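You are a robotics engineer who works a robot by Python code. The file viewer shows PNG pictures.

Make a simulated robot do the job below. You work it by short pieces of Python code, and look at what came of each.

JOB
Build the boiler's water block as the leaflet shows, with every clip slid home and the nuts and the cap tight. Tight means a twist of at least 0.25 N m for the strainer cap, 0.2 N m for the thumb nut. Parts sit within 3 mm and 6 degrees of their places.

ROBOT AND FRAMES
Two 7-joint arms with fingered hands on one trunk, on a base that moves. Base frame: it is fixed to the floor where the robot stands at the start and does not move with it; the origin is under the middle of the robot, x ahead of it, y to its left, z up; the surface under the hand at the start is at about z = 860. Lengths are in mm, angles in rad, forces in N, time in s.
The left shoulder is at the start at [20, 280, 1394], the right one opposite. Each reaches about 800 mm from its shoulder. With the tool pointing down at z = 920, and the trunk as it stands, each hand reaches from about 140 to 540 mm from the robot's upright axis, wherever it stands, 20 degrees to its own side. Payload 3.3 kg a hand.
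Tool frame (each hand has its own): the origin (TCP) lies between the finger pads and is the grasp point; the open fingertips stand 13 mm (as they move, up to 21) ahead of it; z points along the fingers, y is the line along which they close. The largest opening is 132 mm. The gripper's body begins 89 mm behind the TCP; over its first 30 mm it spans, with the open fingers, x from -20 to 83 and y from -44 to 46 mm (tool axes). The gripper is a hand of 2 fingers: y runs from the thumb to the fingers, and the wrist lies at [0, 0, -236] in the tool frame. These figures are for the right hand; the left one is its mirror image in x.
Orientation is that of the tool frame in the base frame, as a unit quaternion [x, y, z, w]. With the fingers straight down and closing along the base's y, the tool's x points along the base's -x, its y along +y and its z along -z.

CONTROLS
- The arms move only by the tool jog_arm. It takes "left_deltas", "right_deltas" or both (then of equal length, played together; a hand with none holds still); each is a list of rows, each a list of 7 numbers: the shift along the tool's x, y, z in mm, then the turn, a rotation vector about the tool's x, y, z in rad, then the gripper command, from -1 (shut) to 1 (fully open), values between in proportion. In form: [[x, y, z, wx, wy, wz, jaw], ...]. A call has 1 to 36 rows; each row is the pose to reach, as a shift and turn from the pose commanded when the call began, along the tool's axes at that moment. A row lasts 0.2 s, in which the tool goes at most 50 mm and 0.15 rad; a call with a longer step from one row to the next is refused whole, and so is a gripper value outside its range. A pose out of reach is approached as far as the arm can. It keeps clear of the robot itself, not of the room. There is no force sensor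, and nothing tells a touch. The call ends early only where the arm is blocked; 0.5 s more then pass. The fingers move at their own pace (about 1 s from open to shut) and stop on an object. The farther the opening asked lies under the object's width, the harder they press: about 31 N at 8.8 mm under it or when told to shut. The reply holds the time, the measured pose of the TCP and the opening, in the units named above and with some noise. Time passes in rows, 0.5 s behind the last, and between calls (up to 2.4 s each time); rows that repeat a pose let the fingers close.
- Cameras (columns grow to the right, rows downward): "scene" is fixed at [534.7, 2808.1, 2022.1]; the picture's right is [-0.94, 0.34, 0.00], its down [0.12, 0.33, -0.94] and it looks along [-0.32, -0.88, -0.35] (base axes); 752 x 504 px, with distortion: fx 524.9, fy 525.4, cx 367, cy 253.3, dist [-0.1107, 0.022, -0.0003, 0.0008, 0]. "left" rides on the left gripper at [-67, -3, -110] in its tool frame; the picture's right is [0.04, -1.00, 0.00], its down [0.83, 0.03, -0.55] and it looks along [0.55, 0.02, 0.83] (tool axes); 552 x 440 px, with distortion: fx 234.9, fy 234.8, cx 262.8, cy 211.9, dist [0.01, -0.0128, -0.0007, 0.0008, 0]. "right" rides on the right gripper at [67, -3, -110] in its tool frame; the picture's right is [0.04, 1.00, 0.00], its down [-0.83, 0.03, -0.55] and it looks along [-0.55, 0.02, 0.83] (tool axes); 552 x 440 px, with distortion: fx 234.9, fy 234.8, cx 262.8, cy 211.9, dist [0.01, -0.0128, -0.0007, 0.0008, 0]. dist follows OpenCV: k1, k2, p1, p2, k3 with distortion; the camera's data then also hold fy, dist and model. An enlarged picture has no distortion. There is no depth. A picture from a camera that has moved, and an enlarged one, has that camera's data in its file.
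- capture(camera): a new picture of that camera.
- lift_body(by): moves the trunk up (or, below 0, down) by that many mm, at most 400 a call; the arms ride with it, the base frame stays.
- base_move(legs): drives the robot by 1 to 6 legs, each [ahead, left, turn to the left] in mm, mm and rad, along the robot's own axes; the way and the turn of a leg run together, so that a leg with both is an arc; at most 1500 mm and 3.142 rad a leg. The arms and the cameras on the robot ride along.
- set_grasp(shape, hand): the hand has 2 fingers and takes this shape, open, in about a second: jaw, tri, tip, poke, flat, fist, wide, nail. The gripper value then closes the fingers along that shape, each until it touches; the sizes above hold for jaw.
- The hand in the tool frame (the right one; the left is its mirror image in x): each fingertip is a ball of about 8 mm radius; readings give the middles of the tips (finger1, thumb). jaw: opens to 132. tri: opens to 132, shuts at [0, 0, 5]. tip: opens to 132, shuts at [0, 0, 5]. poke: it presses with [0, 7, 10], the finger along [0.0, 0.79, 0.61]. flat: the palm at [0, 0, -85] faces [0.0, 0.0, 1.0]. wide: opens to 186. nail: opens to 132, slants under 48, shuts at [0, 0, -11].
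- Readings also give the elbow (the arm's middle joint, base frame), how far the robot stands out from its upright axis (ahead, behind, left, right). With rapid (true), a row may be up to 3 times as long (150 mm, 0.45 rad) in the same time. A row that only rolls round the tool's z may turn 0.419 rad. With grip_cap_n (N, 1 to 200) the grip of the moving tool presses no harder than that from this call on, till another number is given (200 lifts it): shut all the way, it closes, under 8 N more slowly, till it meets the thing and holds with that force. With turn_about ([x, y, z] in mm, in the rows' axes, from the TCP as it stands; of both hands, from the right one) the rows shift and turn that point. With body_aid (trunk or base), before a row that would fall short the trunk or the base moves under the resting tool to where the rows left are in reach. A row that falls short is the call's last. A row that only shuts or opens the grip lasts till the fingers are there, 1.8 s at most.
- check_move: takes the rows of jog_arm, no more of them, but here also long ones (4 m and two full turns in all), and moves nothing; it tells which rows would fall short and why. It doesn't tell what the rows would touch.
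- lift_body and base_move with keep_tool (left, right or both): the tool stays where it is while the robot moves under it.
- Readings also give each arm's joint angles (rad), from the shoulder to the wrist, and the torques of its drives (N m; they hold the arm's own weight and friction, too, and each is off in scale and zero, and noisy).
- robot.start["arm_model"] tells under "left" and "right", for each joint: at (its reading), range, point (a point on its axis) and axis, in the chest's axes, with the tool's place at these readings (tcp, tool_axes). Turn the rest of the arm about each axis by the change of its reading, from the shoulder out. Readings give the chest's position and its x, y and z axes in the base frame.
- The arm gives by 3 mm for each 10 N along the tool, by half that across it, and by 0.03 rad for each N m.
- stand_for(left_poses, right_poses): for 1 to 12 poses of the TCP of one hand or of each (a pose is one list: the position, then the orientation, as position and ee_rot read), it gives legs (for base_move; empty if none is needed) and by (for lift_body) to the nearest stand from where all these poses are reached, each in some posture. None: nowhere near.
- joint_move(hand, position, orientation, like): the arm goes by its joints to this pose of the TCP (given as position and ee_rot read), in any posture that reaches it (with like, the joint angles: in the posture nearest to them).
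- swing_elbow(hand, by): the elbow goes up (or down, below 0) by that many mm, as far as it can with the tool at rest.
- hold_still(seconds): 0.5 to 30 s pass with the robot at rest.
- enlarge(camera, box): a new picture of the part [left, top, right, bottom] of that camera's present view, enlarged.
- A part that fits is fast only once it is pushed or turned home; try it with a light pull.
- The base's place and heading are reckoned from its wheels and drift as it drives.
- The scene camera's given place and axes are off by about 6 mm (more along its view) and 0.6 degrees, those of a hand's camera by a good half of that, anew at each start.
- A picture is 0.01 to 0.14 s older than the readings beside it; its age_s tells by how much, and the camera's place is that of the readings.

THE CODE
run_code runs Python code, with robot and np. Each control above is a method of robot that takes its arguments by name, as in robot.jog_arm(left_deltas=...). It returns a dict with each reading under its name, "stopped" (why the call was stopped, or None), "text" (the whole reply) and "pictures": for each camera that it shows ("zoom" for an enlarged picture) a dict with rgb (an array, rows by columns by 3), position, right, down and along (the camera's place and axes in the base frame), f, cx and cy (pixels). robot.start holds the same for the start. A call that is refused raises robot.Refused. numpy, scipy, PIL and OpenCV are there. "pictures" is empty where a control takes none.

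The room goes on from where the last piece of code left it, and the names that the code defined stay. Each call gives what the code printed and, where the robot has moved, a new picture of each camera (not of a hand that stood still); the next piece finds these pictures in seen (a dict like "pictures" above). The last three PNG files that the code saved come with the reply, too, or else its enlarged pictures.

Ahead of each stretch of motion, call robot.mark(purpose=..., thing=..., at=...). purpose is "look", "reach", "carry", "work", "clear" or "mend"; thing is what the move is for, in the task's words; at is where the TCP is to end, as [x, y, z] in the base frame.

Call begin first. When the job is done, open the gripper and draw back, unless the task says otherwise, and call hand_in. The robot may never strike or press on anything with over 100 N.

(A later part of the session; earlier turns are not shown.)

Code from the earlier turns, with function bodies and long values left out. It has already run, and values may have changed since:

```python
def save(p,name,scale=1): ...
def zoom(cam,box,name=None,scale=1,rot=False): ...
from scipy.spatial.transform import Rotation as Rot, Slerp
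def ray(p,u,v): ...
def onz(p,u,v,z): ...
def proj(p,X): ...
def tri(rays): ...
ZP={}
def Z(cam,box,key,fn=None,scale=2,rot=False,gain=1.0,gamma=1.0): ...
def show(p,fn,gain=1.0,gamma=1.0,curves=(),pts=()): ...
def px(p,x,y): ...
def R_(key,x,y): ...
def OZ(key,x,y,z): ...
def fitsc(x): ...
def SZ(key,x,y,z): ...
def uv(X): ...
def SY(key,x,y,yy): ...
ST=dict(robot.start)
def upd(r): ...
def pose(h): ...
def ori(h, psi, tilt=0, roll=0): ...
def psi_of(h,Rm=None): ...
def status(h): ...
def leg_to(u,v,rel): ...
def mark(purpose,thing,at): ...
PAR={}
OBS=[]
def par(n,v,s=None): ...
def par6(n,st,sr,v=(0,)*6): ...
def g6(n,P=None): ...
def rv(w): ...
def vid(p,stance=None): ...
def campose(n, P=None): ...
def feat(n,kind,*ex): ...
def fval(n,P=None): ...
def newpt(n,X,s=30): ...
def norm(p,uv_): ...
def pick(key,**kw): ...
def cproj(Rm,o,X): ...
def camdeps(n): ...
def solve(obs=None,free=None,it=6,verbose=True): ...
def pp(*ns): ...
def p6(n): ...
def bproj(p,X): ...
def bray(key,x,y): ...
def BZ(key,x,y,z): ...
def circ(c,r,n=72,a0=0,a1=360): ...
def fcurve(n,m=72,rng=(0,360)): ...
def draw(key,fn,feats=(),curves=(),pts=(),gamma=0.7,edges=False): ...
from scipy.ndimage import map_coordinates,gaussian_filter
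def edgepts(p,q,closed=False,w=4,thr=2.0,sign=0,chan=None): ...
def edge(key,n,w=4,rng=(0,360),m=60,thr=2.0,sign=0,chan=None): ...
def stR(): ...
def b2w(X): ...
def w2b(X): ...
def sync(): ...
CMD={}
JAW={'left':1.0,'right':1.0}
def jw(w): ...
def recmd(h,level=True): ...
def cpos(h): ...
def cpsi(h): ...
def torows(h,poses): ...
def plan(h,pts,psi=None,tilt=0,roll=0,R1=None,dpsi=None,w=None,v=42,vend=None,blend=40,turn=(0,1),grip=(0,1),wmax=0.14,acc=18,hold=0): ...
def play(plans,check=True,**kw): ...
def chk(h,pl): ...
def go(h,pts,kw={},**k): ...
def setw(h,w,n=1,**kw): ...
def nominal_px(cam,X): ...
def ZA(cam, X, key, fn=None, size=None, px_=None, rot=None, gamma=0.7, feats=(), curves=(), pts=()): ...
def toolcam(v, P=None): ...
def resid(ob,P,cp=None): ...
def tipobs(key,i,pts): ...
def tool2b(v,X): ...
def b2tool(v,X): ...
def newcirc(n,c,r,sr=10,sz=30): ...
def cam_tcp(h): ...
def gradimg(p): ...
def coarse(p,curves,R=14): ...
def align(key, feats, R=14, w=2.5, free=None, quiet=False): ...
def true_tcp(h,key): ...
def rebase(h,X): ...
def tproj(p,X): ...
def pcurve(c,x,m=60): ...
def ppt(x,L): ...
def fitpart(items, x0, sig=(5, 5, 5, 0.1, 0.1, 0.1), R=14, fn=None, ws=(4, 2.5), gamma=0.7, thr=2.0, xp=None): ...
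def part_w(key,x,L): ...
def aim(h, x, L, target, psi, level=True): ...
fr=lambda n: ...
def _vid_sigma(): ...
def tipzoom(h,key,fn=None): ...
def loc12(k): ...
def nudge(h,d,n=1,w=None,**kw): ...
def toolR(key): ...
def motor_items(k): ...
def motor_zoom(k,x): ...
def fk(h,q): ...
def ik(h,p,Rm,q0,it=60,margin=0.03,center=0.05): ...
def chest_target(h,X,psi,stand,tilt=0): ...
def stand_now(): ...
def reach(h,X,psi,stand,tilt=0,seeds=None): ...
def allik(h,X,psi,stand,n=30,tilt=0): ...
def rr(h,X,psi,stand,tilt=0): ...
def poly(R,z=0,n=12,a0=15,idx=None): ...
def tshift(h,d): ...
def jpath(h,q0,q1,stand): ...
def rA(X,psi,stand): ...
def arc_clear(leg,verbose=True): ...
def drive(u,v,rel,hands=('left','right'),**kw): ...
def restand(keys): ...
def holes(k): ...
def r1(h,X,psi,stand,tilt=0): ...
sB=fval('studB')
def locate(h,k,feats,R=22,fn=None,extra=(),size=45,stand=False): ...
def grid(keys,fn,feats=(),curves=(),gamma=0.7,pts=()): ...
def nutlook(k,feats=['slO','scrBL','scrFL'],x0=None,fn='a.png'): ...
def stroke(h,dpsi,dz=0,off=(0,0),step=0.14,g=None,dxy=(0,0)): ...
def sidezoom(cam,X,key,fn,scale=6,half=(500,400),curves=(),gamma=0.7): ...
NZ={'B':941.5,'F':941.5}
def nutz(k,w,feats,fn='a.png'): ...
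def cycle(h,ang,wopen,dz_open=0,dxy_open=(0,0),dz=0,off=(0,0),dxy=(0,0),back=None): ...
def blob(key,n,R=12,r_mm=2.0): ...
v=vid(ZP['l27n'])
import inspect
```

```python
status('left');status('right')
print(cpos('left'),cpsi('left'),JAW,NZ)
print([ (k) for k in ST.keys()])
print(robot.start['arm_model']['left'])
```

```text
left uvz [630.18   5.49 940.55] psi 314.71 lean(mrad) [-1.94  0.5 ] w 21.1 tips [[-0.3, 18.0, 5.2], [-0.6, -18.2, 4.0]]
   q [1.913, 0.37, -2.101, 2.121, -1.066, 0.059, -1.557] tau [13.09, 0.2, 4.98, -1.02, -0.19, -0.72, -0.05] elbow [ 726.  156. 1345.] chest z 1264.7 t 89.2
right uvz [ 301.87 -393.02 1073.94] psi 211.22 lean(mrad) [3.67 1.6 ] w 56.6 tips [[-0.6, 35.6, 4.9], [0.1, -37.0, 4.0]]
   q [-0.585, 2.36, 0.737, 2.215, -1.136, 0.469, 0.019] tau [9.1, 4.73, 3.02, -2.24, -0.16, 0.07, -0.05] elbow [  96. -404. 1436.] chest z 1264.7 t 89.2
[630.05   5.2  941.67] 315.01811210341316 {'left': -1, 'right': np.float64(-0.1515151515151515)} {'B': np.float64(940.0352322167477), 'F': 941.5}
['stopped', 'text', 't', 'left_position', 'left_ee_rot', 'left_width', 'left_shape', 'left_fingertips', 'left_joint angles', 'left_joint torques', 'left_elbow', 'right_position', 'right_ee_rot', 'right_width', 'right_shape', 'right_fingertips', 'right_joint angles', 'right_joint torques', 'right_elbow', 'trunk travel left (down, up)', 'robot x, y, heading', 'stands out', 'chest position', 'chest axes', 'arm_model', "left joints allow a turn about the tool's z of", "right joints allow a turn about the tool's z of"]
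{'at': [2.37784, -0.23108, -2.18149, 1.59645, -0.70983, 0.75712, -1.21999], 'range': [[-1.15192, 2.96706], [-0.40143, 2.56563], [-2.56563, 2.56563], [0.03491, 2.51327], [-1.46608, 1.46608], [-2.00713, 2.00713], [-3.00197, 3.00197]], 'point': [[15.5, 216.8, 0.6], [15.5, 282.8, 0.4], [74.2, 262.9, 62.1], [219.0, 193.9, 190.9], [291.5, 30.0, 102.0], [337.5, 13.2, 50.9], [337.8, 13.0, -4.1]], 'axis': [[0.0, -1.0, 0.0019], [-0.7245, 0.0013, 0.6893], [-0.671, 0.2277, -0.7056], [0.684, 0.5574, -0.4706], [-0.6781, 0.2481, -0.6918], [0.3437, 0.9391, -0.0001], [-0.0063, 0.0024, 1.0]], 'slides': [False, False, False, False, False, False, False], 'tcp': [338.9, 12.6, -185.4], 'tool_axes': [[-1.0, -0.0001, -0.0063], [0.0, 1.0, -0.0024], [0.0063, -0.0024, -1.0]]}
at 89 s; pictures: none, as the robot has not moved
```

```python
mark('work','thumb nut on the rear stud',[630,5,940])
KN=30
def tq(h): return ST[h+'_joint torques'][6]
for i in range(4):
    r=play({'left':cycle('left',90,33,dz=-0.25)},grip_cap_n=18)
    print('stroke',i,'psi %.1f'%psi_of('left'),'w',ST['left_width'],'tau7',tq('left'),'t',ST['t'],ST['stopped'])
    X,c=nutz('l%d'%KN,'B',['slO','trayscr'],'a.png');KN+=1
    if abs(tq('left'))>0.15 or ST['stopped']: break
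print(cpos('left'))
```

```text
left uvz [629.73   5.25 941.15] psi 314.87 lean(mrad) [1.   3.87] w 20.8 tips [[-0.3, 18.0, 5.2], [-0.1, -18.0, 4.0]]
   q [1.911, 0.361, -2.1, 2.115, -1.072, 0.063, -1.55] tau [13.15, -0.13, 6.19, -0.78, 0.72, -0.39, -0.05] elbow [ 726.  153. 1344.] chest z 1265.1 t 95.7
   meas-cmd [-0.32  0.05 -0.27] rot mrad [ 3.87 -1.   -2.64] rows 23
stroke 0 psi 314.9 w 20.8 tau7 -0.05 t 95.7 None
obs 2 median rms 0.81 worst [('l30_slO', 'slO', 0.9), ('l30_trayscr', 'trayscr', 0.2)]
v41 [ 1.21 -0.92 -0.03] mrad [-2.12  3.58  2.53] +- [0.09 0.07 0.07 1.53 0.93 0.68]
left true tcp [630.48   4.46 940.48]  -cmd [ 0.43 -0.74 -0.94]  reading-true [-0.75  0.79  0.67] rot-cmd mrad [2.5  2.7  0.29]
NUT top [630.03   5.02 939.99] r 4.29 in tool [0.69 0.18 0.43]
left uvz [629.31   4.92 940.75] psi 314.71 lean(mrad) [-4.38 -0.93] w 21.4 tips [[0.0, 18.7, 5.1], [-0.1, -18.0, 4.0]]
   q [1.908, 0.37, -2.096, 2.117, -1.072, 0.059, -1.56] tau [12.2, 0.19, 4.53, -1.08, -0.18, -0.77, 0.01] elbow [ 726.  154. 1339.] chest z 1265.0 t 102.3
   meas-cmd [-0.74 -0.28 -0.42] rot mrad [-0.94  4.38 -5.37] rows 23
stroke 1 psi 314.7 w 21.4 tau7 0.01 t 102.3 None
obs 2 median rms 0.78 worst [('l31_slO', 'slO', 0.7), ('l31_trayscr', 'trayscr', 0.5)]
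v42 [ 0.74 -1.44 -0.46] mrad [1.5  0.76 7.51] +- [0.09 0.07 0.07 1.52 0.92 0.69]
left true tcp [630.04   4.11 940.11]  -cmd [-0.01 -1.09 -1.06]  reading-true [-0.74  0.82  0.63] rot-cmd mrad [0.73 4.66 1.97]
NUT top [630.04   5.02 939.75] r 4.28 in tool [0.62 0.82 0.27]
left uvz [629.7    6.08 940.05] psi 314.87 lean(mrad) [-5.81  1.51] w 20.9 tips [[0.1, 18.6, 4.9], [0.0, -18.6, 3.4]]
   q [1.913, 0.377, -2.089, 2.122, -1.077, 0.066, -1.555] tau [13.36, 0.38, 4.75, -0.8, -0.12, -0.68, -0.06] elbow [ 727.  156. 1343.] chest z 1262.7 t 109.0
   meas-cmd [-0.35  0.88 -0.87] rot mrad [ 1.5   5.81 -2.63] rows 23
stroke 2 psi 314.9 w 20.9 tau7 -0.06 t 109.0 None
obs 2 median rms 1.83 worst [('l32_slO', 'slO', 1.7), ('l32_trayscr', 'trayscr', 0.6)]
v43 [-1.2  -1.3   1.02] mrad [ 3.66 -4.62  5.38] +- [0.11 0.07 0.09 1.63 1.07 0.76]
left true tcp [627.51   3.88 942.18]  -cmd [-2.54 -1.32  1.26]  reading-true [ 2.19  2.2  -2.13] rot-cmd mrad [4.26 4.01 5.66]
NUT top [629.42   4.52 941.33] r 4.31 in tool [-0.9   1.62  0.99]
left uvz [629.82   4.24 940.55] psi 314.87 lean(mrad) [-2.94 -3.37] w 20.8 tips [[0.1, 18.6, 4.9], [0.0, -18.6, 3.4]]
   q [1.892, 0.379, -2.082, 2.115, -1.086, 0.049, -1.564] tau [12.6, 0.25, 5.17, -0.45, 0.16, -0.56, -0.02] elbow [ 725.  155. 1340.] chest z 1265.8 t 115.2
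   meas-cmd [-0.23 -0.96 -0.13] rot mrad [-3.37  2.94 -2.63] rows 23
stroke 3 psi 314.9 w 20.8 tau7 -0.02 t 115.2 None
obs 2 median rms 0.72 worst [('l33_slO', 'slO', 0.8), ('l33_trayscr', 'trayscr', 0.3)]
v44 [ 1.65 -0.77 -0.03] mrad [0.33 1.75 5.06] +- [0.09 0.07 0.07 1.52 0.92 0.68]
left true tcp [630.85   4.38 939.86]  -cmd [ 0.8  -0.82 -0.81]  reading-true [-1.03 -0.14  0.68] rot-cmd mrad [-3.18  6.13  2.61]
NUT top [630.04   5.02 939.27] r 4.29 in tool [0.98 0.05 0.52]
[630.05   5.2  940.67]
at 115 s; pictures: scene, a.png
```

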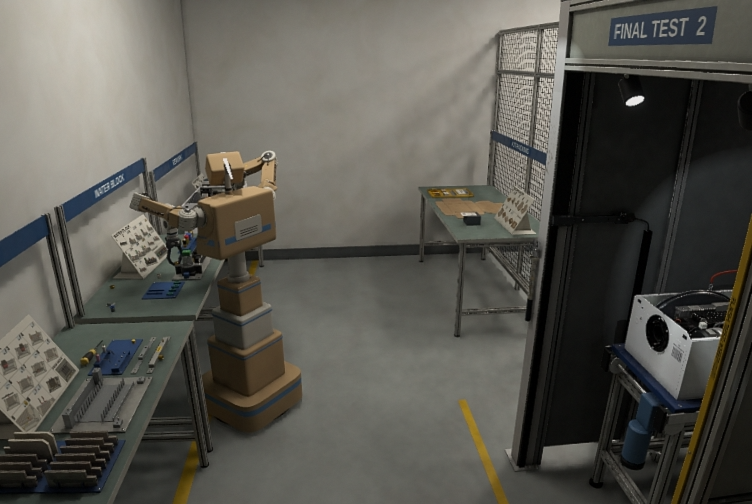

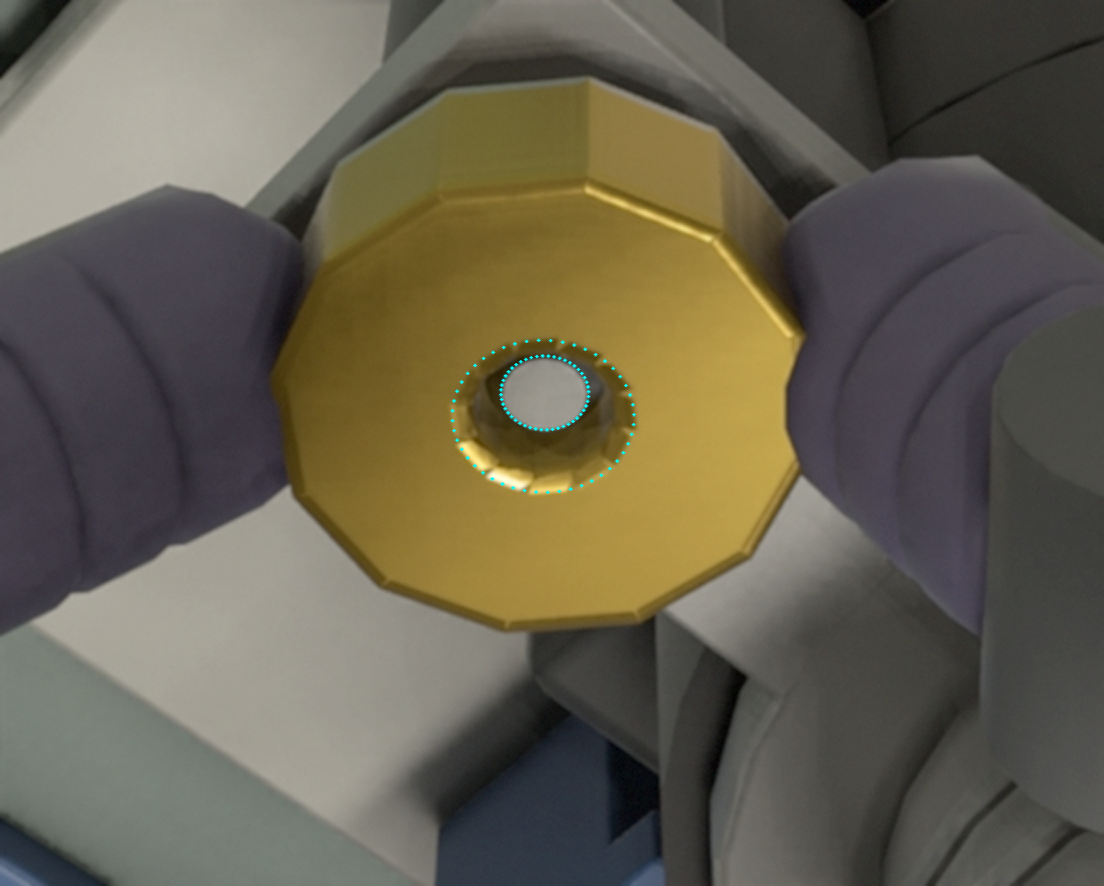

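```python
for i in range(7):
    dz=-0.25 if cpos('left')[2]>939.8 else 0
    r=play({'left':cycle('left',90,33,dz=dz)},grip_cap_n=18)
    print('stroke',i,'psi %.1f'%psi_of('left'),'w',ST['left_width'],'tau7',tq('left'),'t',ST['t'],ST['stopped'])
    X,c=nutz('l%d'%KN,'B',['slO','trayscr'],'a.png');KN+=1
    if abs(tq('left'))>0.15 or ST['stopped']: break
print(cpos('left'))
```

```text
left uvz [629.51   4.57 940.65] psi 314.87 lean(mrad) [-4.37 -0.93] w 20.1 tips [[0.1, 18.6, 4.9], [0.0, -18.6, 3.4]]
   q [1.906, 0.375, -2.086, 2.121, -1.08, 0.061, -1.557] tau [12.93, -0.39, 5.43, -1.74, 0.09, -0.88, -0.08] elbow [ 727.  155. 1341.] chest z 1264.0 t 121.7
   meas-cmd [-0.54 -0.63  0.23] rot mrad [-0.94  4.37 -2.63] rows 23
stroke 0 psi 314.9 w 20.1 tau7 -0.08 t 121.7 None
obs 2 median rms 0.71 worst [('l34_slO', 'slO', 0.9), ('l34_trayscr', 'trayscr', 0.2)]
v45 [ 1.67 -0.6   0.01] mrad [-1.61  3.22  2.91] +- [0.09 0.07 0.07 1.53 0.93 0.68]
left true tcp [630.54   4.86 940.01]  -cmd [ 0.49 -0.34 -0.42]  reading-true [-1.03 -0.29  0.64] rot-cmd mrad [-3.32  6.83  1.43]
NUT top [630.04   5.02 939.01] r 4.29 in tool [ 0.43 -0.12  0.95]
left uvz [629.17   4.68 939.75] psi 314.87 lean(mrad) [-3.8   9.25] w 20.4 tips [[0.1, 18.6, 4.9], [-0.4, -16.9, 3.9]]
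   q [1.897, 0.361, -2.1, 2.108, -1.075, 0.058, -1.559] tau [12.93, -0.23, 5.11, -1.34, 0.3, -1.1, -0.09] elbow [ 728.  157. 1341.] chest z 1268.4 t 128.3
   meas-cmd [-0.88 -0.52 -0.42] rot mrad [ 9.24  3.81 -2.63] rows 23
stroke 1 psi 314.9 w 20.4 tau7 -0.09 t 128.3 None
obs 2 median rms 0.84 worst [('l35_slO', 'slO', 0.8), ('l35_trayscr', 'trayscr', 0.4)]
v46 [ 0.59 -1.14  0.02] mrad [0.32 5.86 5.49] +- [0.1  0.07 0.09 1.7  0.88 0.82]
left true tcp [629.57   5.01 939.09]  -cmd [-0.48 -0.19 -1.08]  reading-true [-0.4  -0.33  0.66] rot-cmd mrad [4.73 6.56 0.27]
NUT top [630.01   4.99 938.73] r 4.29 in tool [-0.34  0.13  0.51]
left uvz [629.     5.98 940.25] psi 315.02 lean(mrad) [-0.94  4.37] w 20.5 tips [[0.1, 18.6, 4.9], [-0.3, -18.5, 4.1]]
   q [1.89, 0.368, -2.082, 2.108, -1.091, 0.056, -1.559] tau [13.9, -0.37, 5.56, -1.89, 0.22, -0.96, -0.02] elbow [ 730.  155. 1339.] chest z 1265.6 t 134.7
   meas-cmd [-1.05  0.78  0.33] rot mrad [4.37 0.94 0.1 ] rows 23
stroke 2 psi 315.0 w 20.5 tau7 -0.02 t 134.7 None
obs 2 median rms 1.65 worst [('l36_trayscr', 'trayscr', 1.2), ('l36_slO', 'slO', 0.6)]
v47 [ 0.75 -0.67 -0.65] mrad [ 4.5   0.91 12.58] +- [0.12 0.07 0.1  1.72 1.02 0.89]
left true tcp [629.9    4.65 938.88]  -cmd [-0.15 -0.55 -1.04]  reading-true [-0.9   1.34  1.37] rot-cmd mrad [10.81  3.67 11.35]
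NUT top [629.97   4.96 938.43] r 4.29 in tool [ 0.19 -0.17  0.83]
left uvz [628.74   4.35 939.65] psi 314.87 lean(mrad) [0.5  1.94] w 24.2 tips [[0.0, 18.1, 3.4], [-0.9, -16.8, 3.7]]
   q [1.909, 0.363, -2.1, 2.115, -1.072, 0.061, -1.553] tau [13.42, -0.05, 4.72, -1.23, -0.5, -0.57, -0.08] elbow [ 727.  154. 1344.] chest z 1265.3 t 141.6
   meas-cmd [-1.31 -0.85 -0.02] rot mrad [ 1.94 -0.5  -2.64] rows 23
stroke 3 psi 314.9 w 24.2 tau7 -0.08 t 141.6 None
obs 2 median rms 0.92 worst [('l37_slO', 'slO', 1.1), ('l37_trayscr', 'trayscr', 0.4)]
v48 [ 0.99 -0.06 -0.89] mrad [-2.77  4.85  2.95] +- [0.09 0.07 0.07 1.54 0.92 0.69]
left true tcp [629.74   4.04 938.97]  -cmd [-0.31 -1.16 -0.7 ]  reading-true [-0.99  0.3   0.68] rot-cmd mrad [0.25 6.16 0.88]
NUT top [629.96   4.97 938.03] r 4.22 in tool [0.4  0.87 0.94]
left uvz [629.71   4.62 940.85] psi 314.87 lean(mrad) [-1.94  0.5 ] w 22.1 tips [[-0.2, 17.3, 4.1], [0.0, -18.5, 4.2]]
   q [1.89, 0.372, -2.087, 2.112, -1.084, 0.051, -1.562] tau [13.47, -0.02, 4.66, -1.07, -0.39, -0.65, 0.01] elbow [ 729.  154. 1337.] chest z 1267.1 t 147.9
   meas-cmd [-0.34 -0.58  1.18] rot mrad [ 0.5   1.94 -2.63] rows 23
stroke 4 psi 314.9 w 22.1 tau7 0.01 t 147.9 None
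obs 2 median rms 5.1 worst [('l38_trayscr', 'trayscr', 5.6), ('l38_slO', 'slO', 1.1)]
v49 [-0.31 -1.53 -1.2 ] mrad [2.88 3.36 9.67] +- [0.14 0.11 0.12 1.79 1.12 1.41]
left true tcp [629.62   4.01 937.87]  -cmd [-0.43 -1.19 -1.8 ]  reading-true [0.09 0.61 2.98] rot-cmd mrad [4.93 6.08 4.99]
NUT top [629.37   4.43 935.65] r 4.32 in tool [0.77 0.12 2.  ]
left uvz [629.91   4.27 941.15] psi 315.12 lean(mrad) [-2.88  4.87] w 21.9 tips [[0.5, 18.4, 4.8], [0.0, -18.5, 4.2]]
   q [1.906, 0.368, -2.089, 2.115, -1.08, 0.063, -1.552] tau [13.49, -0.19, 6.61, -1.03, 0.6, -0.31, -0.01] elbow [ 725.  157. 1343.] chest z 1263.7 t 154.7
   meas-cmd [-0.14 -0.93  1.47] rot mrad [4.87 2.87 1.83] rows 23
stroke 5 psi 315.1 w 21.9 tau7 -0.01 t 154.7 None
obs 2 median rms 0.62 worst [('l39_slO', 'slO', 0.7), ('l39_trayscr', 'trayscr', 0.2)]
v50 [ 0.89 -0.72 -0.28] mrad [-1.64  2.38  1.55] +- [0.09 0.07 0.07 1.52 0.92 0.68]
left true tcp [630.71   4.66 939.28]  -cmd [ 0.66 -0.54 -0.4 ]  reading-true [-0.8  -0.39  1.87] rot-cmd mrad [0.25 5.8  2.27]
NUT top [629.96   4.98 937.52] r 4.20 in tool [ 0.75 -0.15  1.68]
left uvz [628.03   5.39 940.75] psi 314.87 lean(mrad) [-1.43  2.44] w 19.7 tips [[0.5, 18.4, 4.8], [0.1, -17.1, 4.0]]
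   q [1.897, 0.368, -2.082, 2.114, -1.087, 0.058, -1.555] tau [13.99, -0.42, 5.28, -1.88, 0.14, -0.98, -0.03] elbow [ 730.  154. 1341.] chest z 1265.1 t 161.1
   meas-cmd [-2.02  0.19  1.08] rot mrad [ 2.43  1.44 -2.63] rows 23
stroke 6 psi 314.9 w 19.7 tau7 -0.03 t 161.1 None
obs 2 median rms 1.47 worst [('l40_trayscr', 'trayscr', 1.3), ('l40_slO', 'slO', 1.3)]
v51 [ 0.99 -0.06 -1.15] mrad [ 1.32  2.93 13.63] +- [0.09 0.07 0.08 1.57 0.93 0.75]
left true tcp [629.63   4.39 939.62]  -cmd [-0.42 -0.81 -0.06]  reading-true [-1.6   1.    1.13] rot-cmd mrad [ 5.44  7.2  11.47]
NUT top [629.97   4.98 937.28] r 4.22 in tool [-0.02  0.66  2.4 ]
[630.05   5.2  939.67]
at 161 s; pictures: scene, a.png
```

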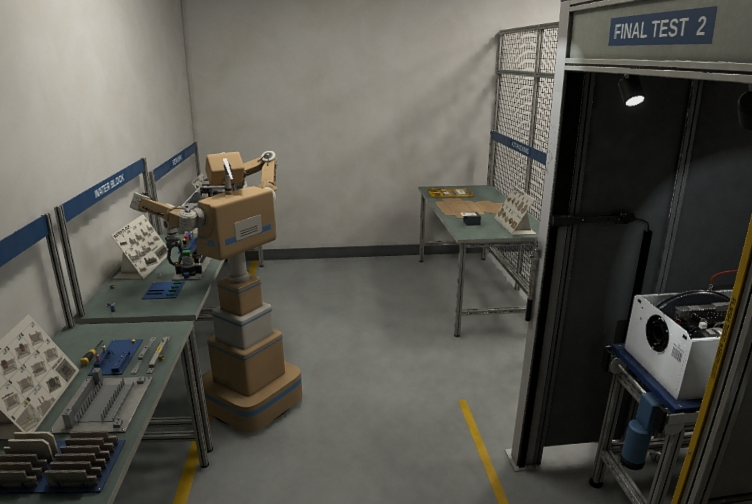

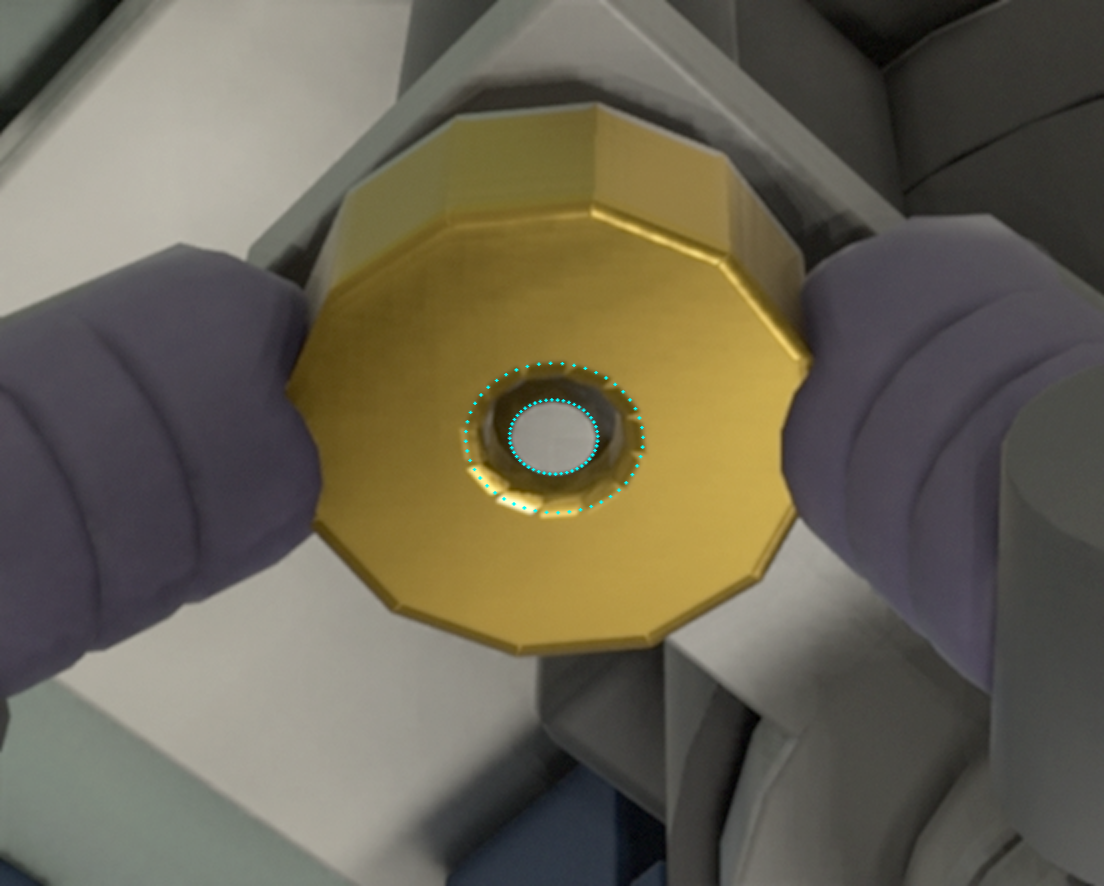

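```python
for i in range(4):
    dz=-0.3 if cpos('left')[2]>939.0 else 0
    r=play({'left':cycle('left',90,33,dz=0,dz_open=dz)},grip_cap_n=18)
    print('stroke',i,'psi %.1f'%psi_of('left'),'w',ST['left_width'],'tau7',tq('left'),'t',ST['t'],ST['stopped'])
    X,c=nutz('l%d'%KN,'B',['slO','trayscr'],'a.png');KN+=1
    if abs(tq('left'))>0.15 or ST['stopped']: break
print(cpos('left'))
```

```text
left uvz [629.6    4.28 940.75] psi 314.71 lean(mrad) [-3.37  2.95] w 20.3 tips [[0.5, 18.4, 4.8], [-0.1, -17.1, 3.8]]
   q [1.911, 0.37, -2.094, 2.117, -1.073, 0.066, -1.56] tau [13.83, 0.18, 5.86, -1.19, 0.44, -1.03, -0.05] elbow [ 727.  157. 1341.] chest z 1262.9 t 167.6
   meas-cmd [-0.45 -0.92  1.37] rot mrad [ 2.93  3.38 -5.37] rows 23
stroke 0 psi 314.7 w 20.3 tau7 -0.05 t 167.6 None
obs 2 median rms 1.0 worst [('l41_trayscr', 'trayscr', 0.8), ('l41_slO', 'slO', 0.8)]
v52 [ 0.41 -0.06  0.1 ] mrad [ 2.21  1.26 10.33] +- [0.09 0.07 0.07 1.52 0.93 0.7 ]
left true tcp [630.25   4.77 939.6 ]  -cmd [ 0.2  -0.43  0.23]  reading-true [-0.65 -0.5   1.14] rot-cmd mrad [2.34 7.14 3.85]
NUT top [630.04   5.03 937.28] r 4.29 in tool [0.24 0.19 2.26]
left uvz [628.     7.67 939.55] psi 315.12 lean(mrad) [-8.69  6.36] w 20.6 tips [[0.5, 18.4, 4.8], [0.7, -17.2, 4.4]]
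   q [1.911, 0.368, -2.1, 2.115, -1.07, 0.073, -1.553] tau [15.56, 1.04, 6.06, -4.0, 0.22, -2.84, -0.23] elbow [ 727.  157. 1341.] chest z 1263.8 t 174.1
   meas-cmd [-2.05  2.47  0.48] rot mrad [6.37 8.68 1.83] rows 23
stroke 1 psi 315.1 w 20.6 tau7 -0.23 t 174.1 None
obs 2 median rms 0.74 worst [('l42_slO', 'slO', 0.8), ('l42_trayscr', 'trayscr', 0.4)]
v53 [ 1.08 -0.96  0.09] mrad [-0.33  2.51  5.25] +- [0.09 0.07 0.07 1.52 0.92 0.67]
left true tcp [628.36   6.66 939.39]  -cmd [-1.69  1.46  0.32]  reading-true [-0.37  1.01  0.16] rot-cmd mrad [ 6.26 10.88  7.08]
NUT top [629.95   4.96 936.84] r 4.20 in tool [-2.38  0.05  2.45]
[630.05   5.2  939.07]
at 174 s; pictures: scene, a.png
```

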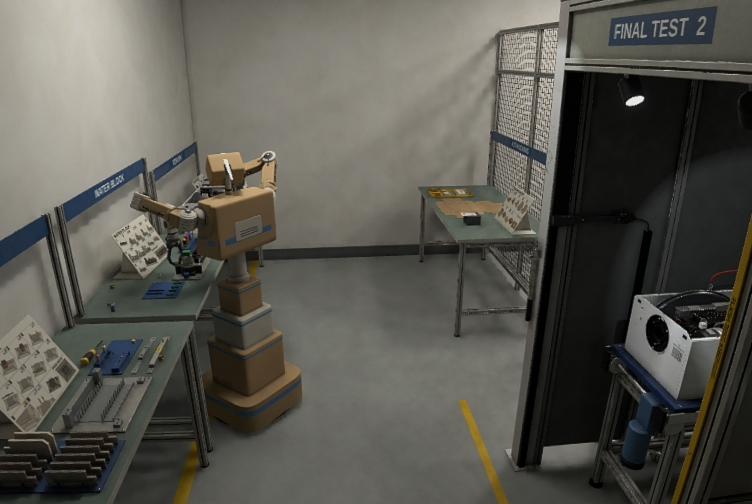

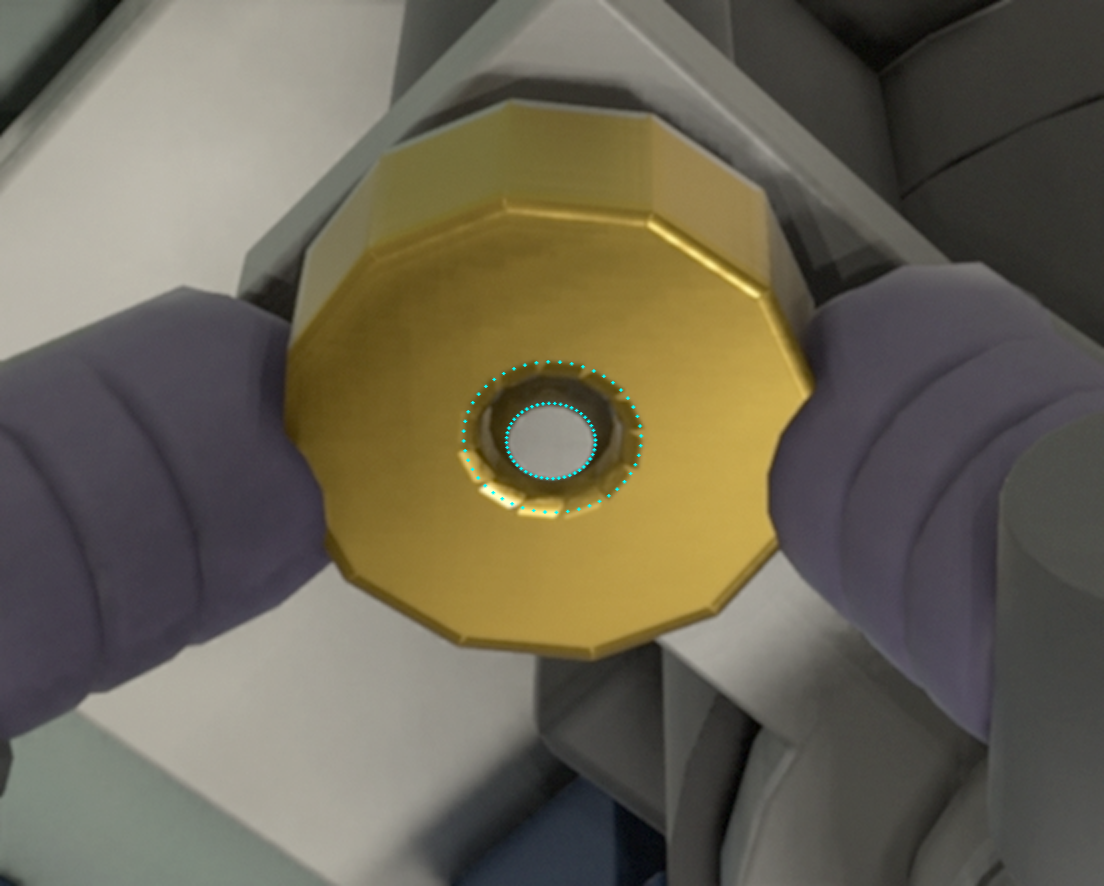

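```python
def angs(key,pts,z,c):
    out=[]
    for x,y in pts:
        P=BZ(key,x,y,z);d=P[:2]-np.array(c[:2]);out.append((np.degrees(np.arctan2(d[1],d[0]))%360,np.hypot(*d)))
    return np.array(out)
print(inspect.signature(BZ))
a=angs('l42n',[(505,200),(651,215),(768,290),(718,612),(593,658),(462,645),(352,580),(369,250)],937.0,fval('studB'))
print(a.round(1),(a[:,0]%30).round(1))
for i in range(5):
    r=robot.capture(camera='left');print(r['left_joint torques'] if 'left_joint torques' in r else r.keys())
```

```text
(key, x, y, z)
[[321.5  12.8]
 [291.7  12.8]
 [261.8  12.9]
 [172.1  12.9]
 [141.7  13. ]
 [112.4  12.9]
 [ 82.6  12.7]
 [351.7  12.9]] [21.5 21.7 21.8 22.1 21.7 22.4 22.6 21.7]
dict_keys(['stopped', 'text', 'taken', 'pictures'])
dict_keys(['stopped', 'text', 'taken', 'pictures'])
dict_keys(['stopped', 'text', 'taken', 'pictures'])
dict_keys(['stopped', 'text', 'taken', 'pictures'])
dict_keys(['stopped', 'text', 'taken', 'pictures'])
at 174 s; pictures: none, as the robot has not moved
```

```python
r=play({'left':cycle('left',16,33,dz=0,back=81.8)},grip_cap_n=200)
X,c=nutz('l%d'%KN,'B',['slO','trayscr'],'a.png');KN+=1
```

```text
left uvz [625.41   1.83 938.95] psi 20.63 lean(mrad) [-5.69  4.44] w 21.3 tips [[0.5, 17.2, 3.4], [-0.5, -16.1, 2.9]]
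   q [1.833, 0.391, -2.002, 2.101, -1.166, 0.038, -0.421] tau [14.26, 0.89, 3.75, -0.49, -1.59, -0.69, -0.05] elbow [ 731.  155. 1326.] chest z 1266.8 t 178.1
   meas-cmd [-4.64 -3.37 -0.13] rot mrad [ 4.43  5.7  -3.21] rows 12
obs 2 median rms 0.69 worst [('l43_slO', 'slO', 0.9), ('l43_trayscr', 'trayscr', 0.2)]
v54 [-0.22  0.62  0.6 ] mrad [-0.5   5.02  3.1 ] +- [0.14 0.09 0.04 1.59 1.15 0.58]
left true tcp [627.69   2.18 938.98]  -cmd [-2.36 -3.02 -0.09]  reading-true [-2.28 -0.35 -0.04] rot-cmd mrad [2.19 8.62 1.86]
NUT top [630.18   4.31 936.18] r 4.15 in tool [-3.04  0.91  2.8 ]
at 178 s; pictures: scene, left, a.png
```

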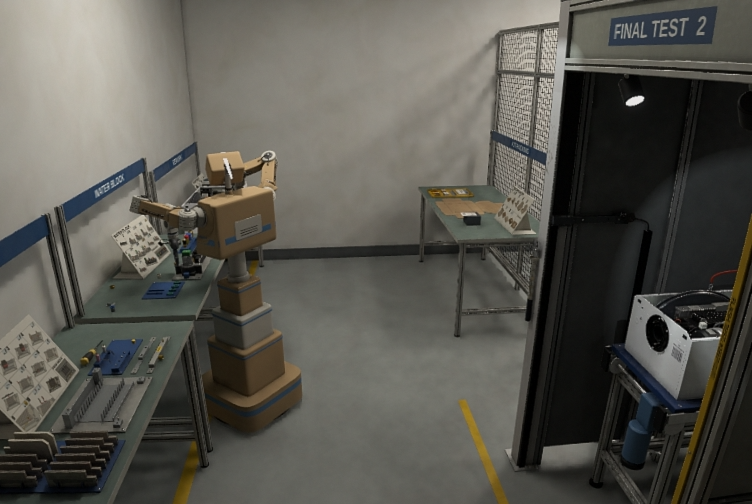

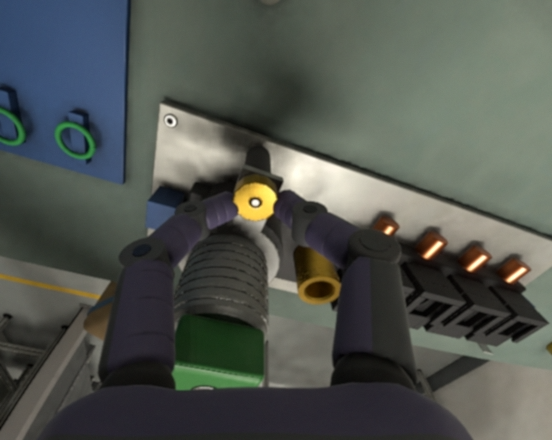

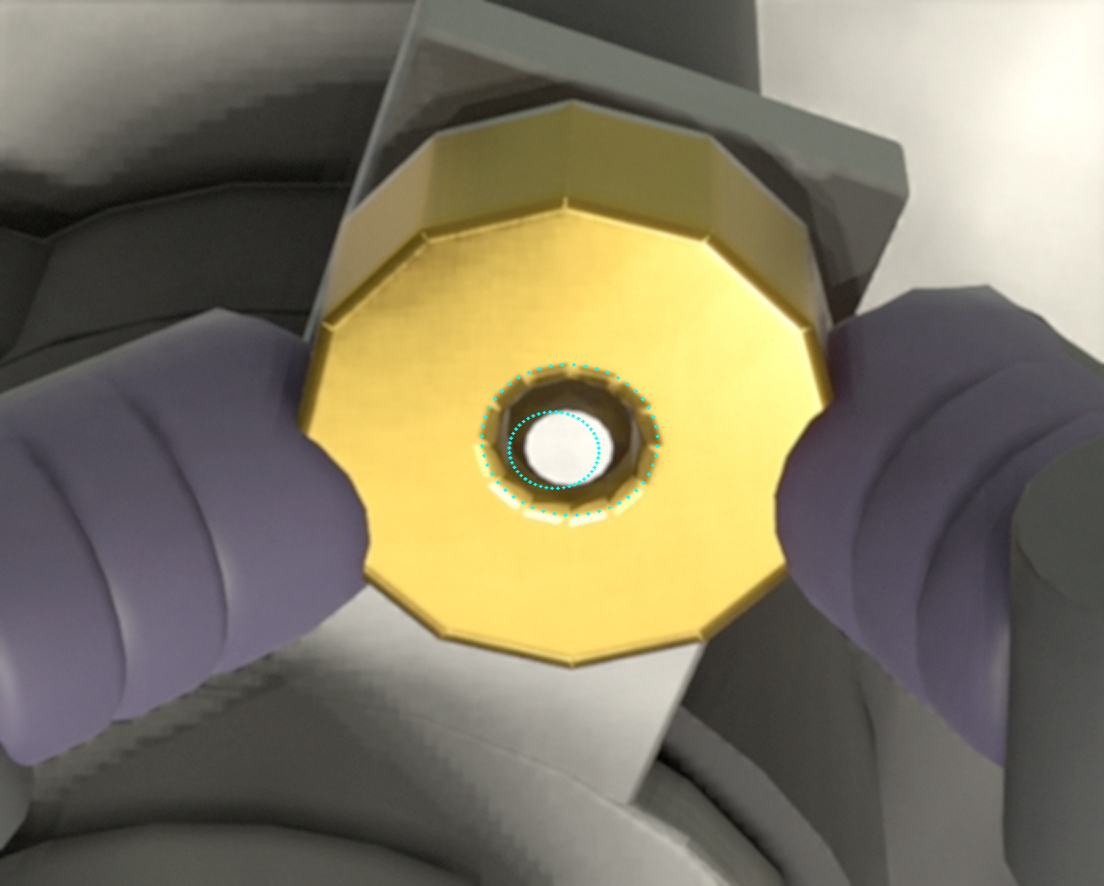

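```python
a=angs('l43n',[(567,203),(708,237),(807,329),(703,640),(573,665),(441,636),(325,327),(425,236)],937.0,[630.18,4.31])
print(a.round(1),(a[:,0]%30).round(1))
print(ST['text'][:1500])
```

```text
[[ 18.1  12.8]
 [348.8  12.9]
 [319.3  12.7]
 [229.   12.7]
 [198.6  12.5]
 [167.7  12.5]
 [ 78.   12.8]
 [ 47.8  12.8]] [18.1 18.8 19.3 19.  18.6 17.7 18.  17.8]
t: 178.1
left_position: [604.5, -163.1, 938.9]
left_ee_rot: [-0.04, 0.999, 0.003, -0.002]
left_width: 21.3
left_shape: jaw
left_fingertips: [[0.5, 17.2, 3.4], [-0.5, -16.1, 2.9]]
left_joint angles: [1.833, 0.391, -2.002, 2.101, -1.166, 0.038, -0.421]
left_joint torques: [14.26, 0.89, 3.75, -0.49, -1.59, -0.69, -0.05]
left_elbow: [748.4, -45.2, 1326.0]
right_position: [183.5, -453.1, 1075.0]
right_ee_rot: [-0.132, 0.991, 0.0, 0.002]
right_width: 56.6
right_shape: jaw
right_fingertips: [[-0.6, 35.6, 4.9], [0.1, -37.0, 4.0]]
right_joint angles: [-0.586, 2.36, 0.737, 2.217, -1.134, 0.466, 0.021]
right_joint torques: [8.49, 5.6, 3.34, -2.25, -0.02, 0.08, 0.01]
right_elbow: [-16.8, -405.7, 1439.4]
left joints allow a turn about the tool's z of: [2.618, -3.491]
trunk travel left (down, up): [-546.0, 215.0]
robot x, y, heading: [276.9, -5.4, -0.969]
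stands out: [385.0, 288.0, 430.0, 548.0]
chest position: [280.4, -12.5, 1266.8]
chest axes: [[0.5644, -0.8254, -0.0139], [0.8255, 0.5644, 0.0016], [0.0065, -0.0124, 0.9999]]
at 178 s; pictures: none, as the robot has not moved
```

```python
def firm(h,back,tw,wopen=33,hold=2,dz_open=0,dxy_open=(0,0),n=3):
    p0,R0=CMD[h];d=stR()[0].T@np.array([dxy_open[0],dxy_open[1],dz_open]);m=max(1,int(np.ceil(abs(np.radians(back))/0.3)))
    pl=[(p0,R0,jw(wopen))]+[(p0+d*(i+1)/m,Rot.from_rotvec([0,0,np.radians(back)*(i+1)/m])*R0,jw(wopen)) for i in range(m)]
    p1,R1=pl[-1][:2];pl+=[pl[-1]]+[(p1,R1,-1)]*hold
    pl+=[(p1,Rot.from_rotvec([0,0,-np.radians(tw)*(i+1)/n])*R1,-1) for i in range(n)]
    return pl
r=play({'left':firm('left',33.4-cpsi('left'),12,dxy_open=(0.6,0.6),n=2)},grip_cap_n=200)
X,c=nutz('l%d'%KN,'B',['slO','trayscr'],'a.png');KN+=1
```

```text
left uvz [630.81   3.69 939.45] psi 21.78 lean(mrad) [-1.3   3.78] w 21.7 tips [[0.5, 17.2, 3.4], [0.1, -15.4, 3.9]]
   q [1.85, 0.393, -2.014, 2.103, -1.159, 0.049, -0.405] tau [12.28, -1.01, 5.22, 0.14, 0.1, 0.27, -0.26] elbow [ 733.  159. 1324.] chest z 1263.7 t 181.4
   meas-cmd [ 0.16 -2.11  0.37] rot mrad [3.79 1.28 6.61] rows 7
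obs 2 median rms 0.78 worst [('l44_trayscr', 'trayscr', 0.5), ('l44_slO', 'slO', 0.5)]
v55 [-0.07  0.73 -0.58] mrad [ 1.58  2.26 10.07] +- [0.13 0.1  0.04 1.58 1.17 0.56]
left true tcp [630.97   4.69 939.03]  -cmd [ 0.32 -1.11 -0.04]  reading-true [-0.17 -1.    0.41] rot-cmd mrad [ 5.94  5.58 18.44]
NUT top [630.     4.96 936.55] r 4.16 in tool [1.08 0.74 2.41]
at 181 s; pictures: scene, left, a.png
```

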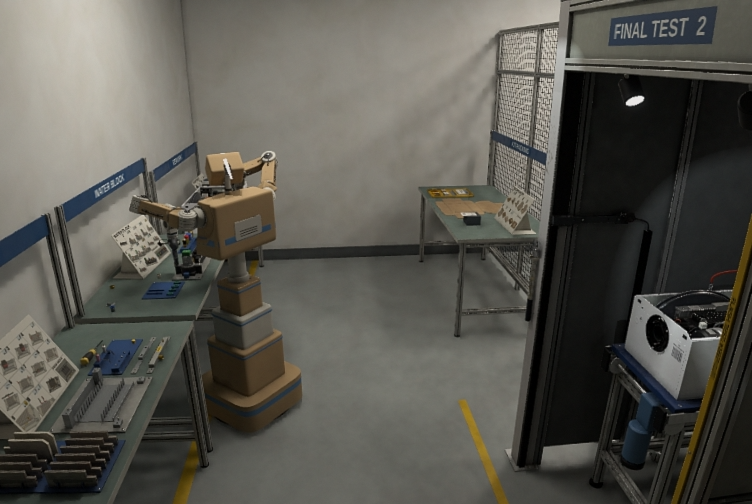

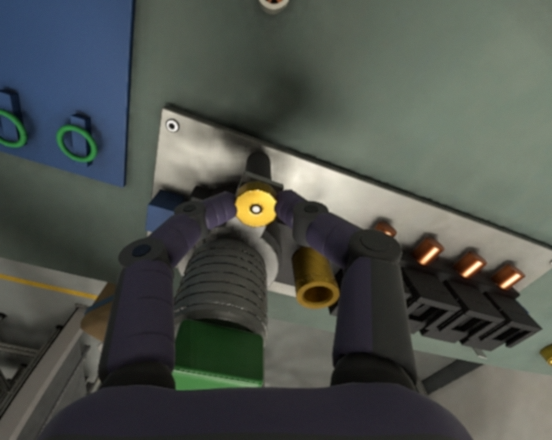

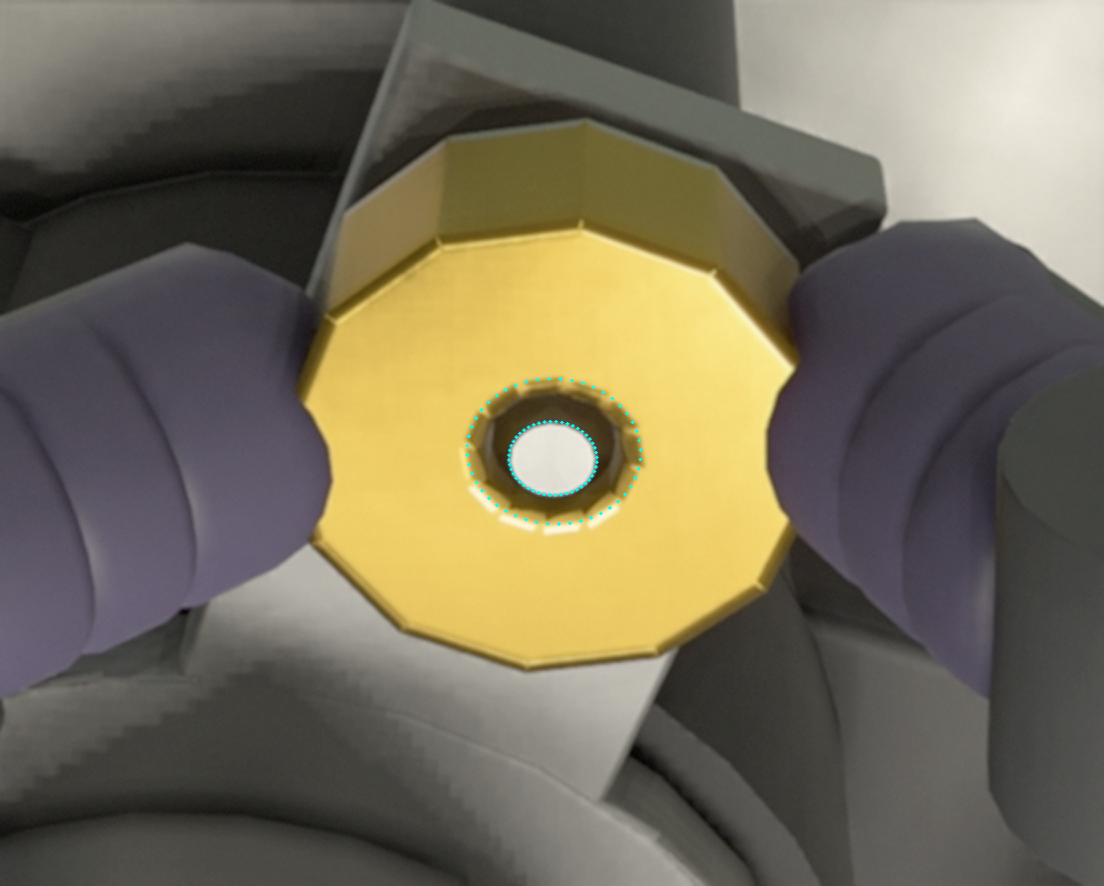

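```python
a=angs('l44n',[(582,223),(716,270),(763,590),(659,655),(527,668),(403,630),(329,319),(439,242)],937.0,[630.0,4.96])
print(a.round(1),(a[:,0]%30).round(1))
print([ (k,v) for k,v in robot.start.items() if 'torque' in k])
```

```text
[[ 13.4  12.8]
 [343.6  12.8]
 [253.   12.8]
 [223.5  12.9]
 [193.3  12.8]
 [163.6  12.9]
 [ 73.7  12.8]
 [ 43.4  12.7]] [13.4 13.6 13.  13.5 13.3 13.6 13.7 13.4]
[('left_joint torques', [10.47, 5.37, 2.45, -3.11, -0.02, -0.06, -0.02]), ('right_joint torques', [9.16, 4.99, 3.31, -2.39, -0.13, 0.1, -0.01])]
at 181 s; pictures: none, as the robot has not moved
```

```python
r=play({'left':stroke('left',-9,0,step=0.2)},grip_cap_n=200)
X,c=nutz('l%d'%KN,'B',['slO','trayscr'],'a.png');KN+=1
```

```text
left uvz [630.64   3.54 939.45] psi 12.96 lean(mrad) [-2.94  3.37] w 22.1 tips [[0.5, 17.2, 3.4], [0.1, -15.4, 3.9]]
   q [1.854, 0.394, -2.019, 2.105, -1.15, 0.051, -0.559] tau [12.6, -0.97, 5.11, 0.33, 0.17, 0.21, -0.37] elbow [ 733.  160. 1326.] chest z 1263.7 t 182.1
   meas-cmd [-0.01 -2.26  0.37] rot mrad [3.39 2.91 9.68] rows 2
obs 2 median rms 0.6 worst [('l45_slO', 'slO', 0.5), ('l45_trayscr', 'trayscr', 0.4)]
v56 [ 0.27 -0.24 -1.45] mrad [2.75 0.77 8.67] +- [0.17 0.1  0.05 1.77 1.24 0.75]
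left true tcp [630.09   4.25 938.35]  -cmd [-0.56 -1.55 -0.72]  reading-true [ 0.55 -0.71  1.1 ] rot-cmd mrad [ 4.17  8.81 21.02]
NUT top [629.99   4.97 936.86] r 4.13 in tool [0.44 0.71 1.51]
at 182 s; pictures: scene, left, a.png
```

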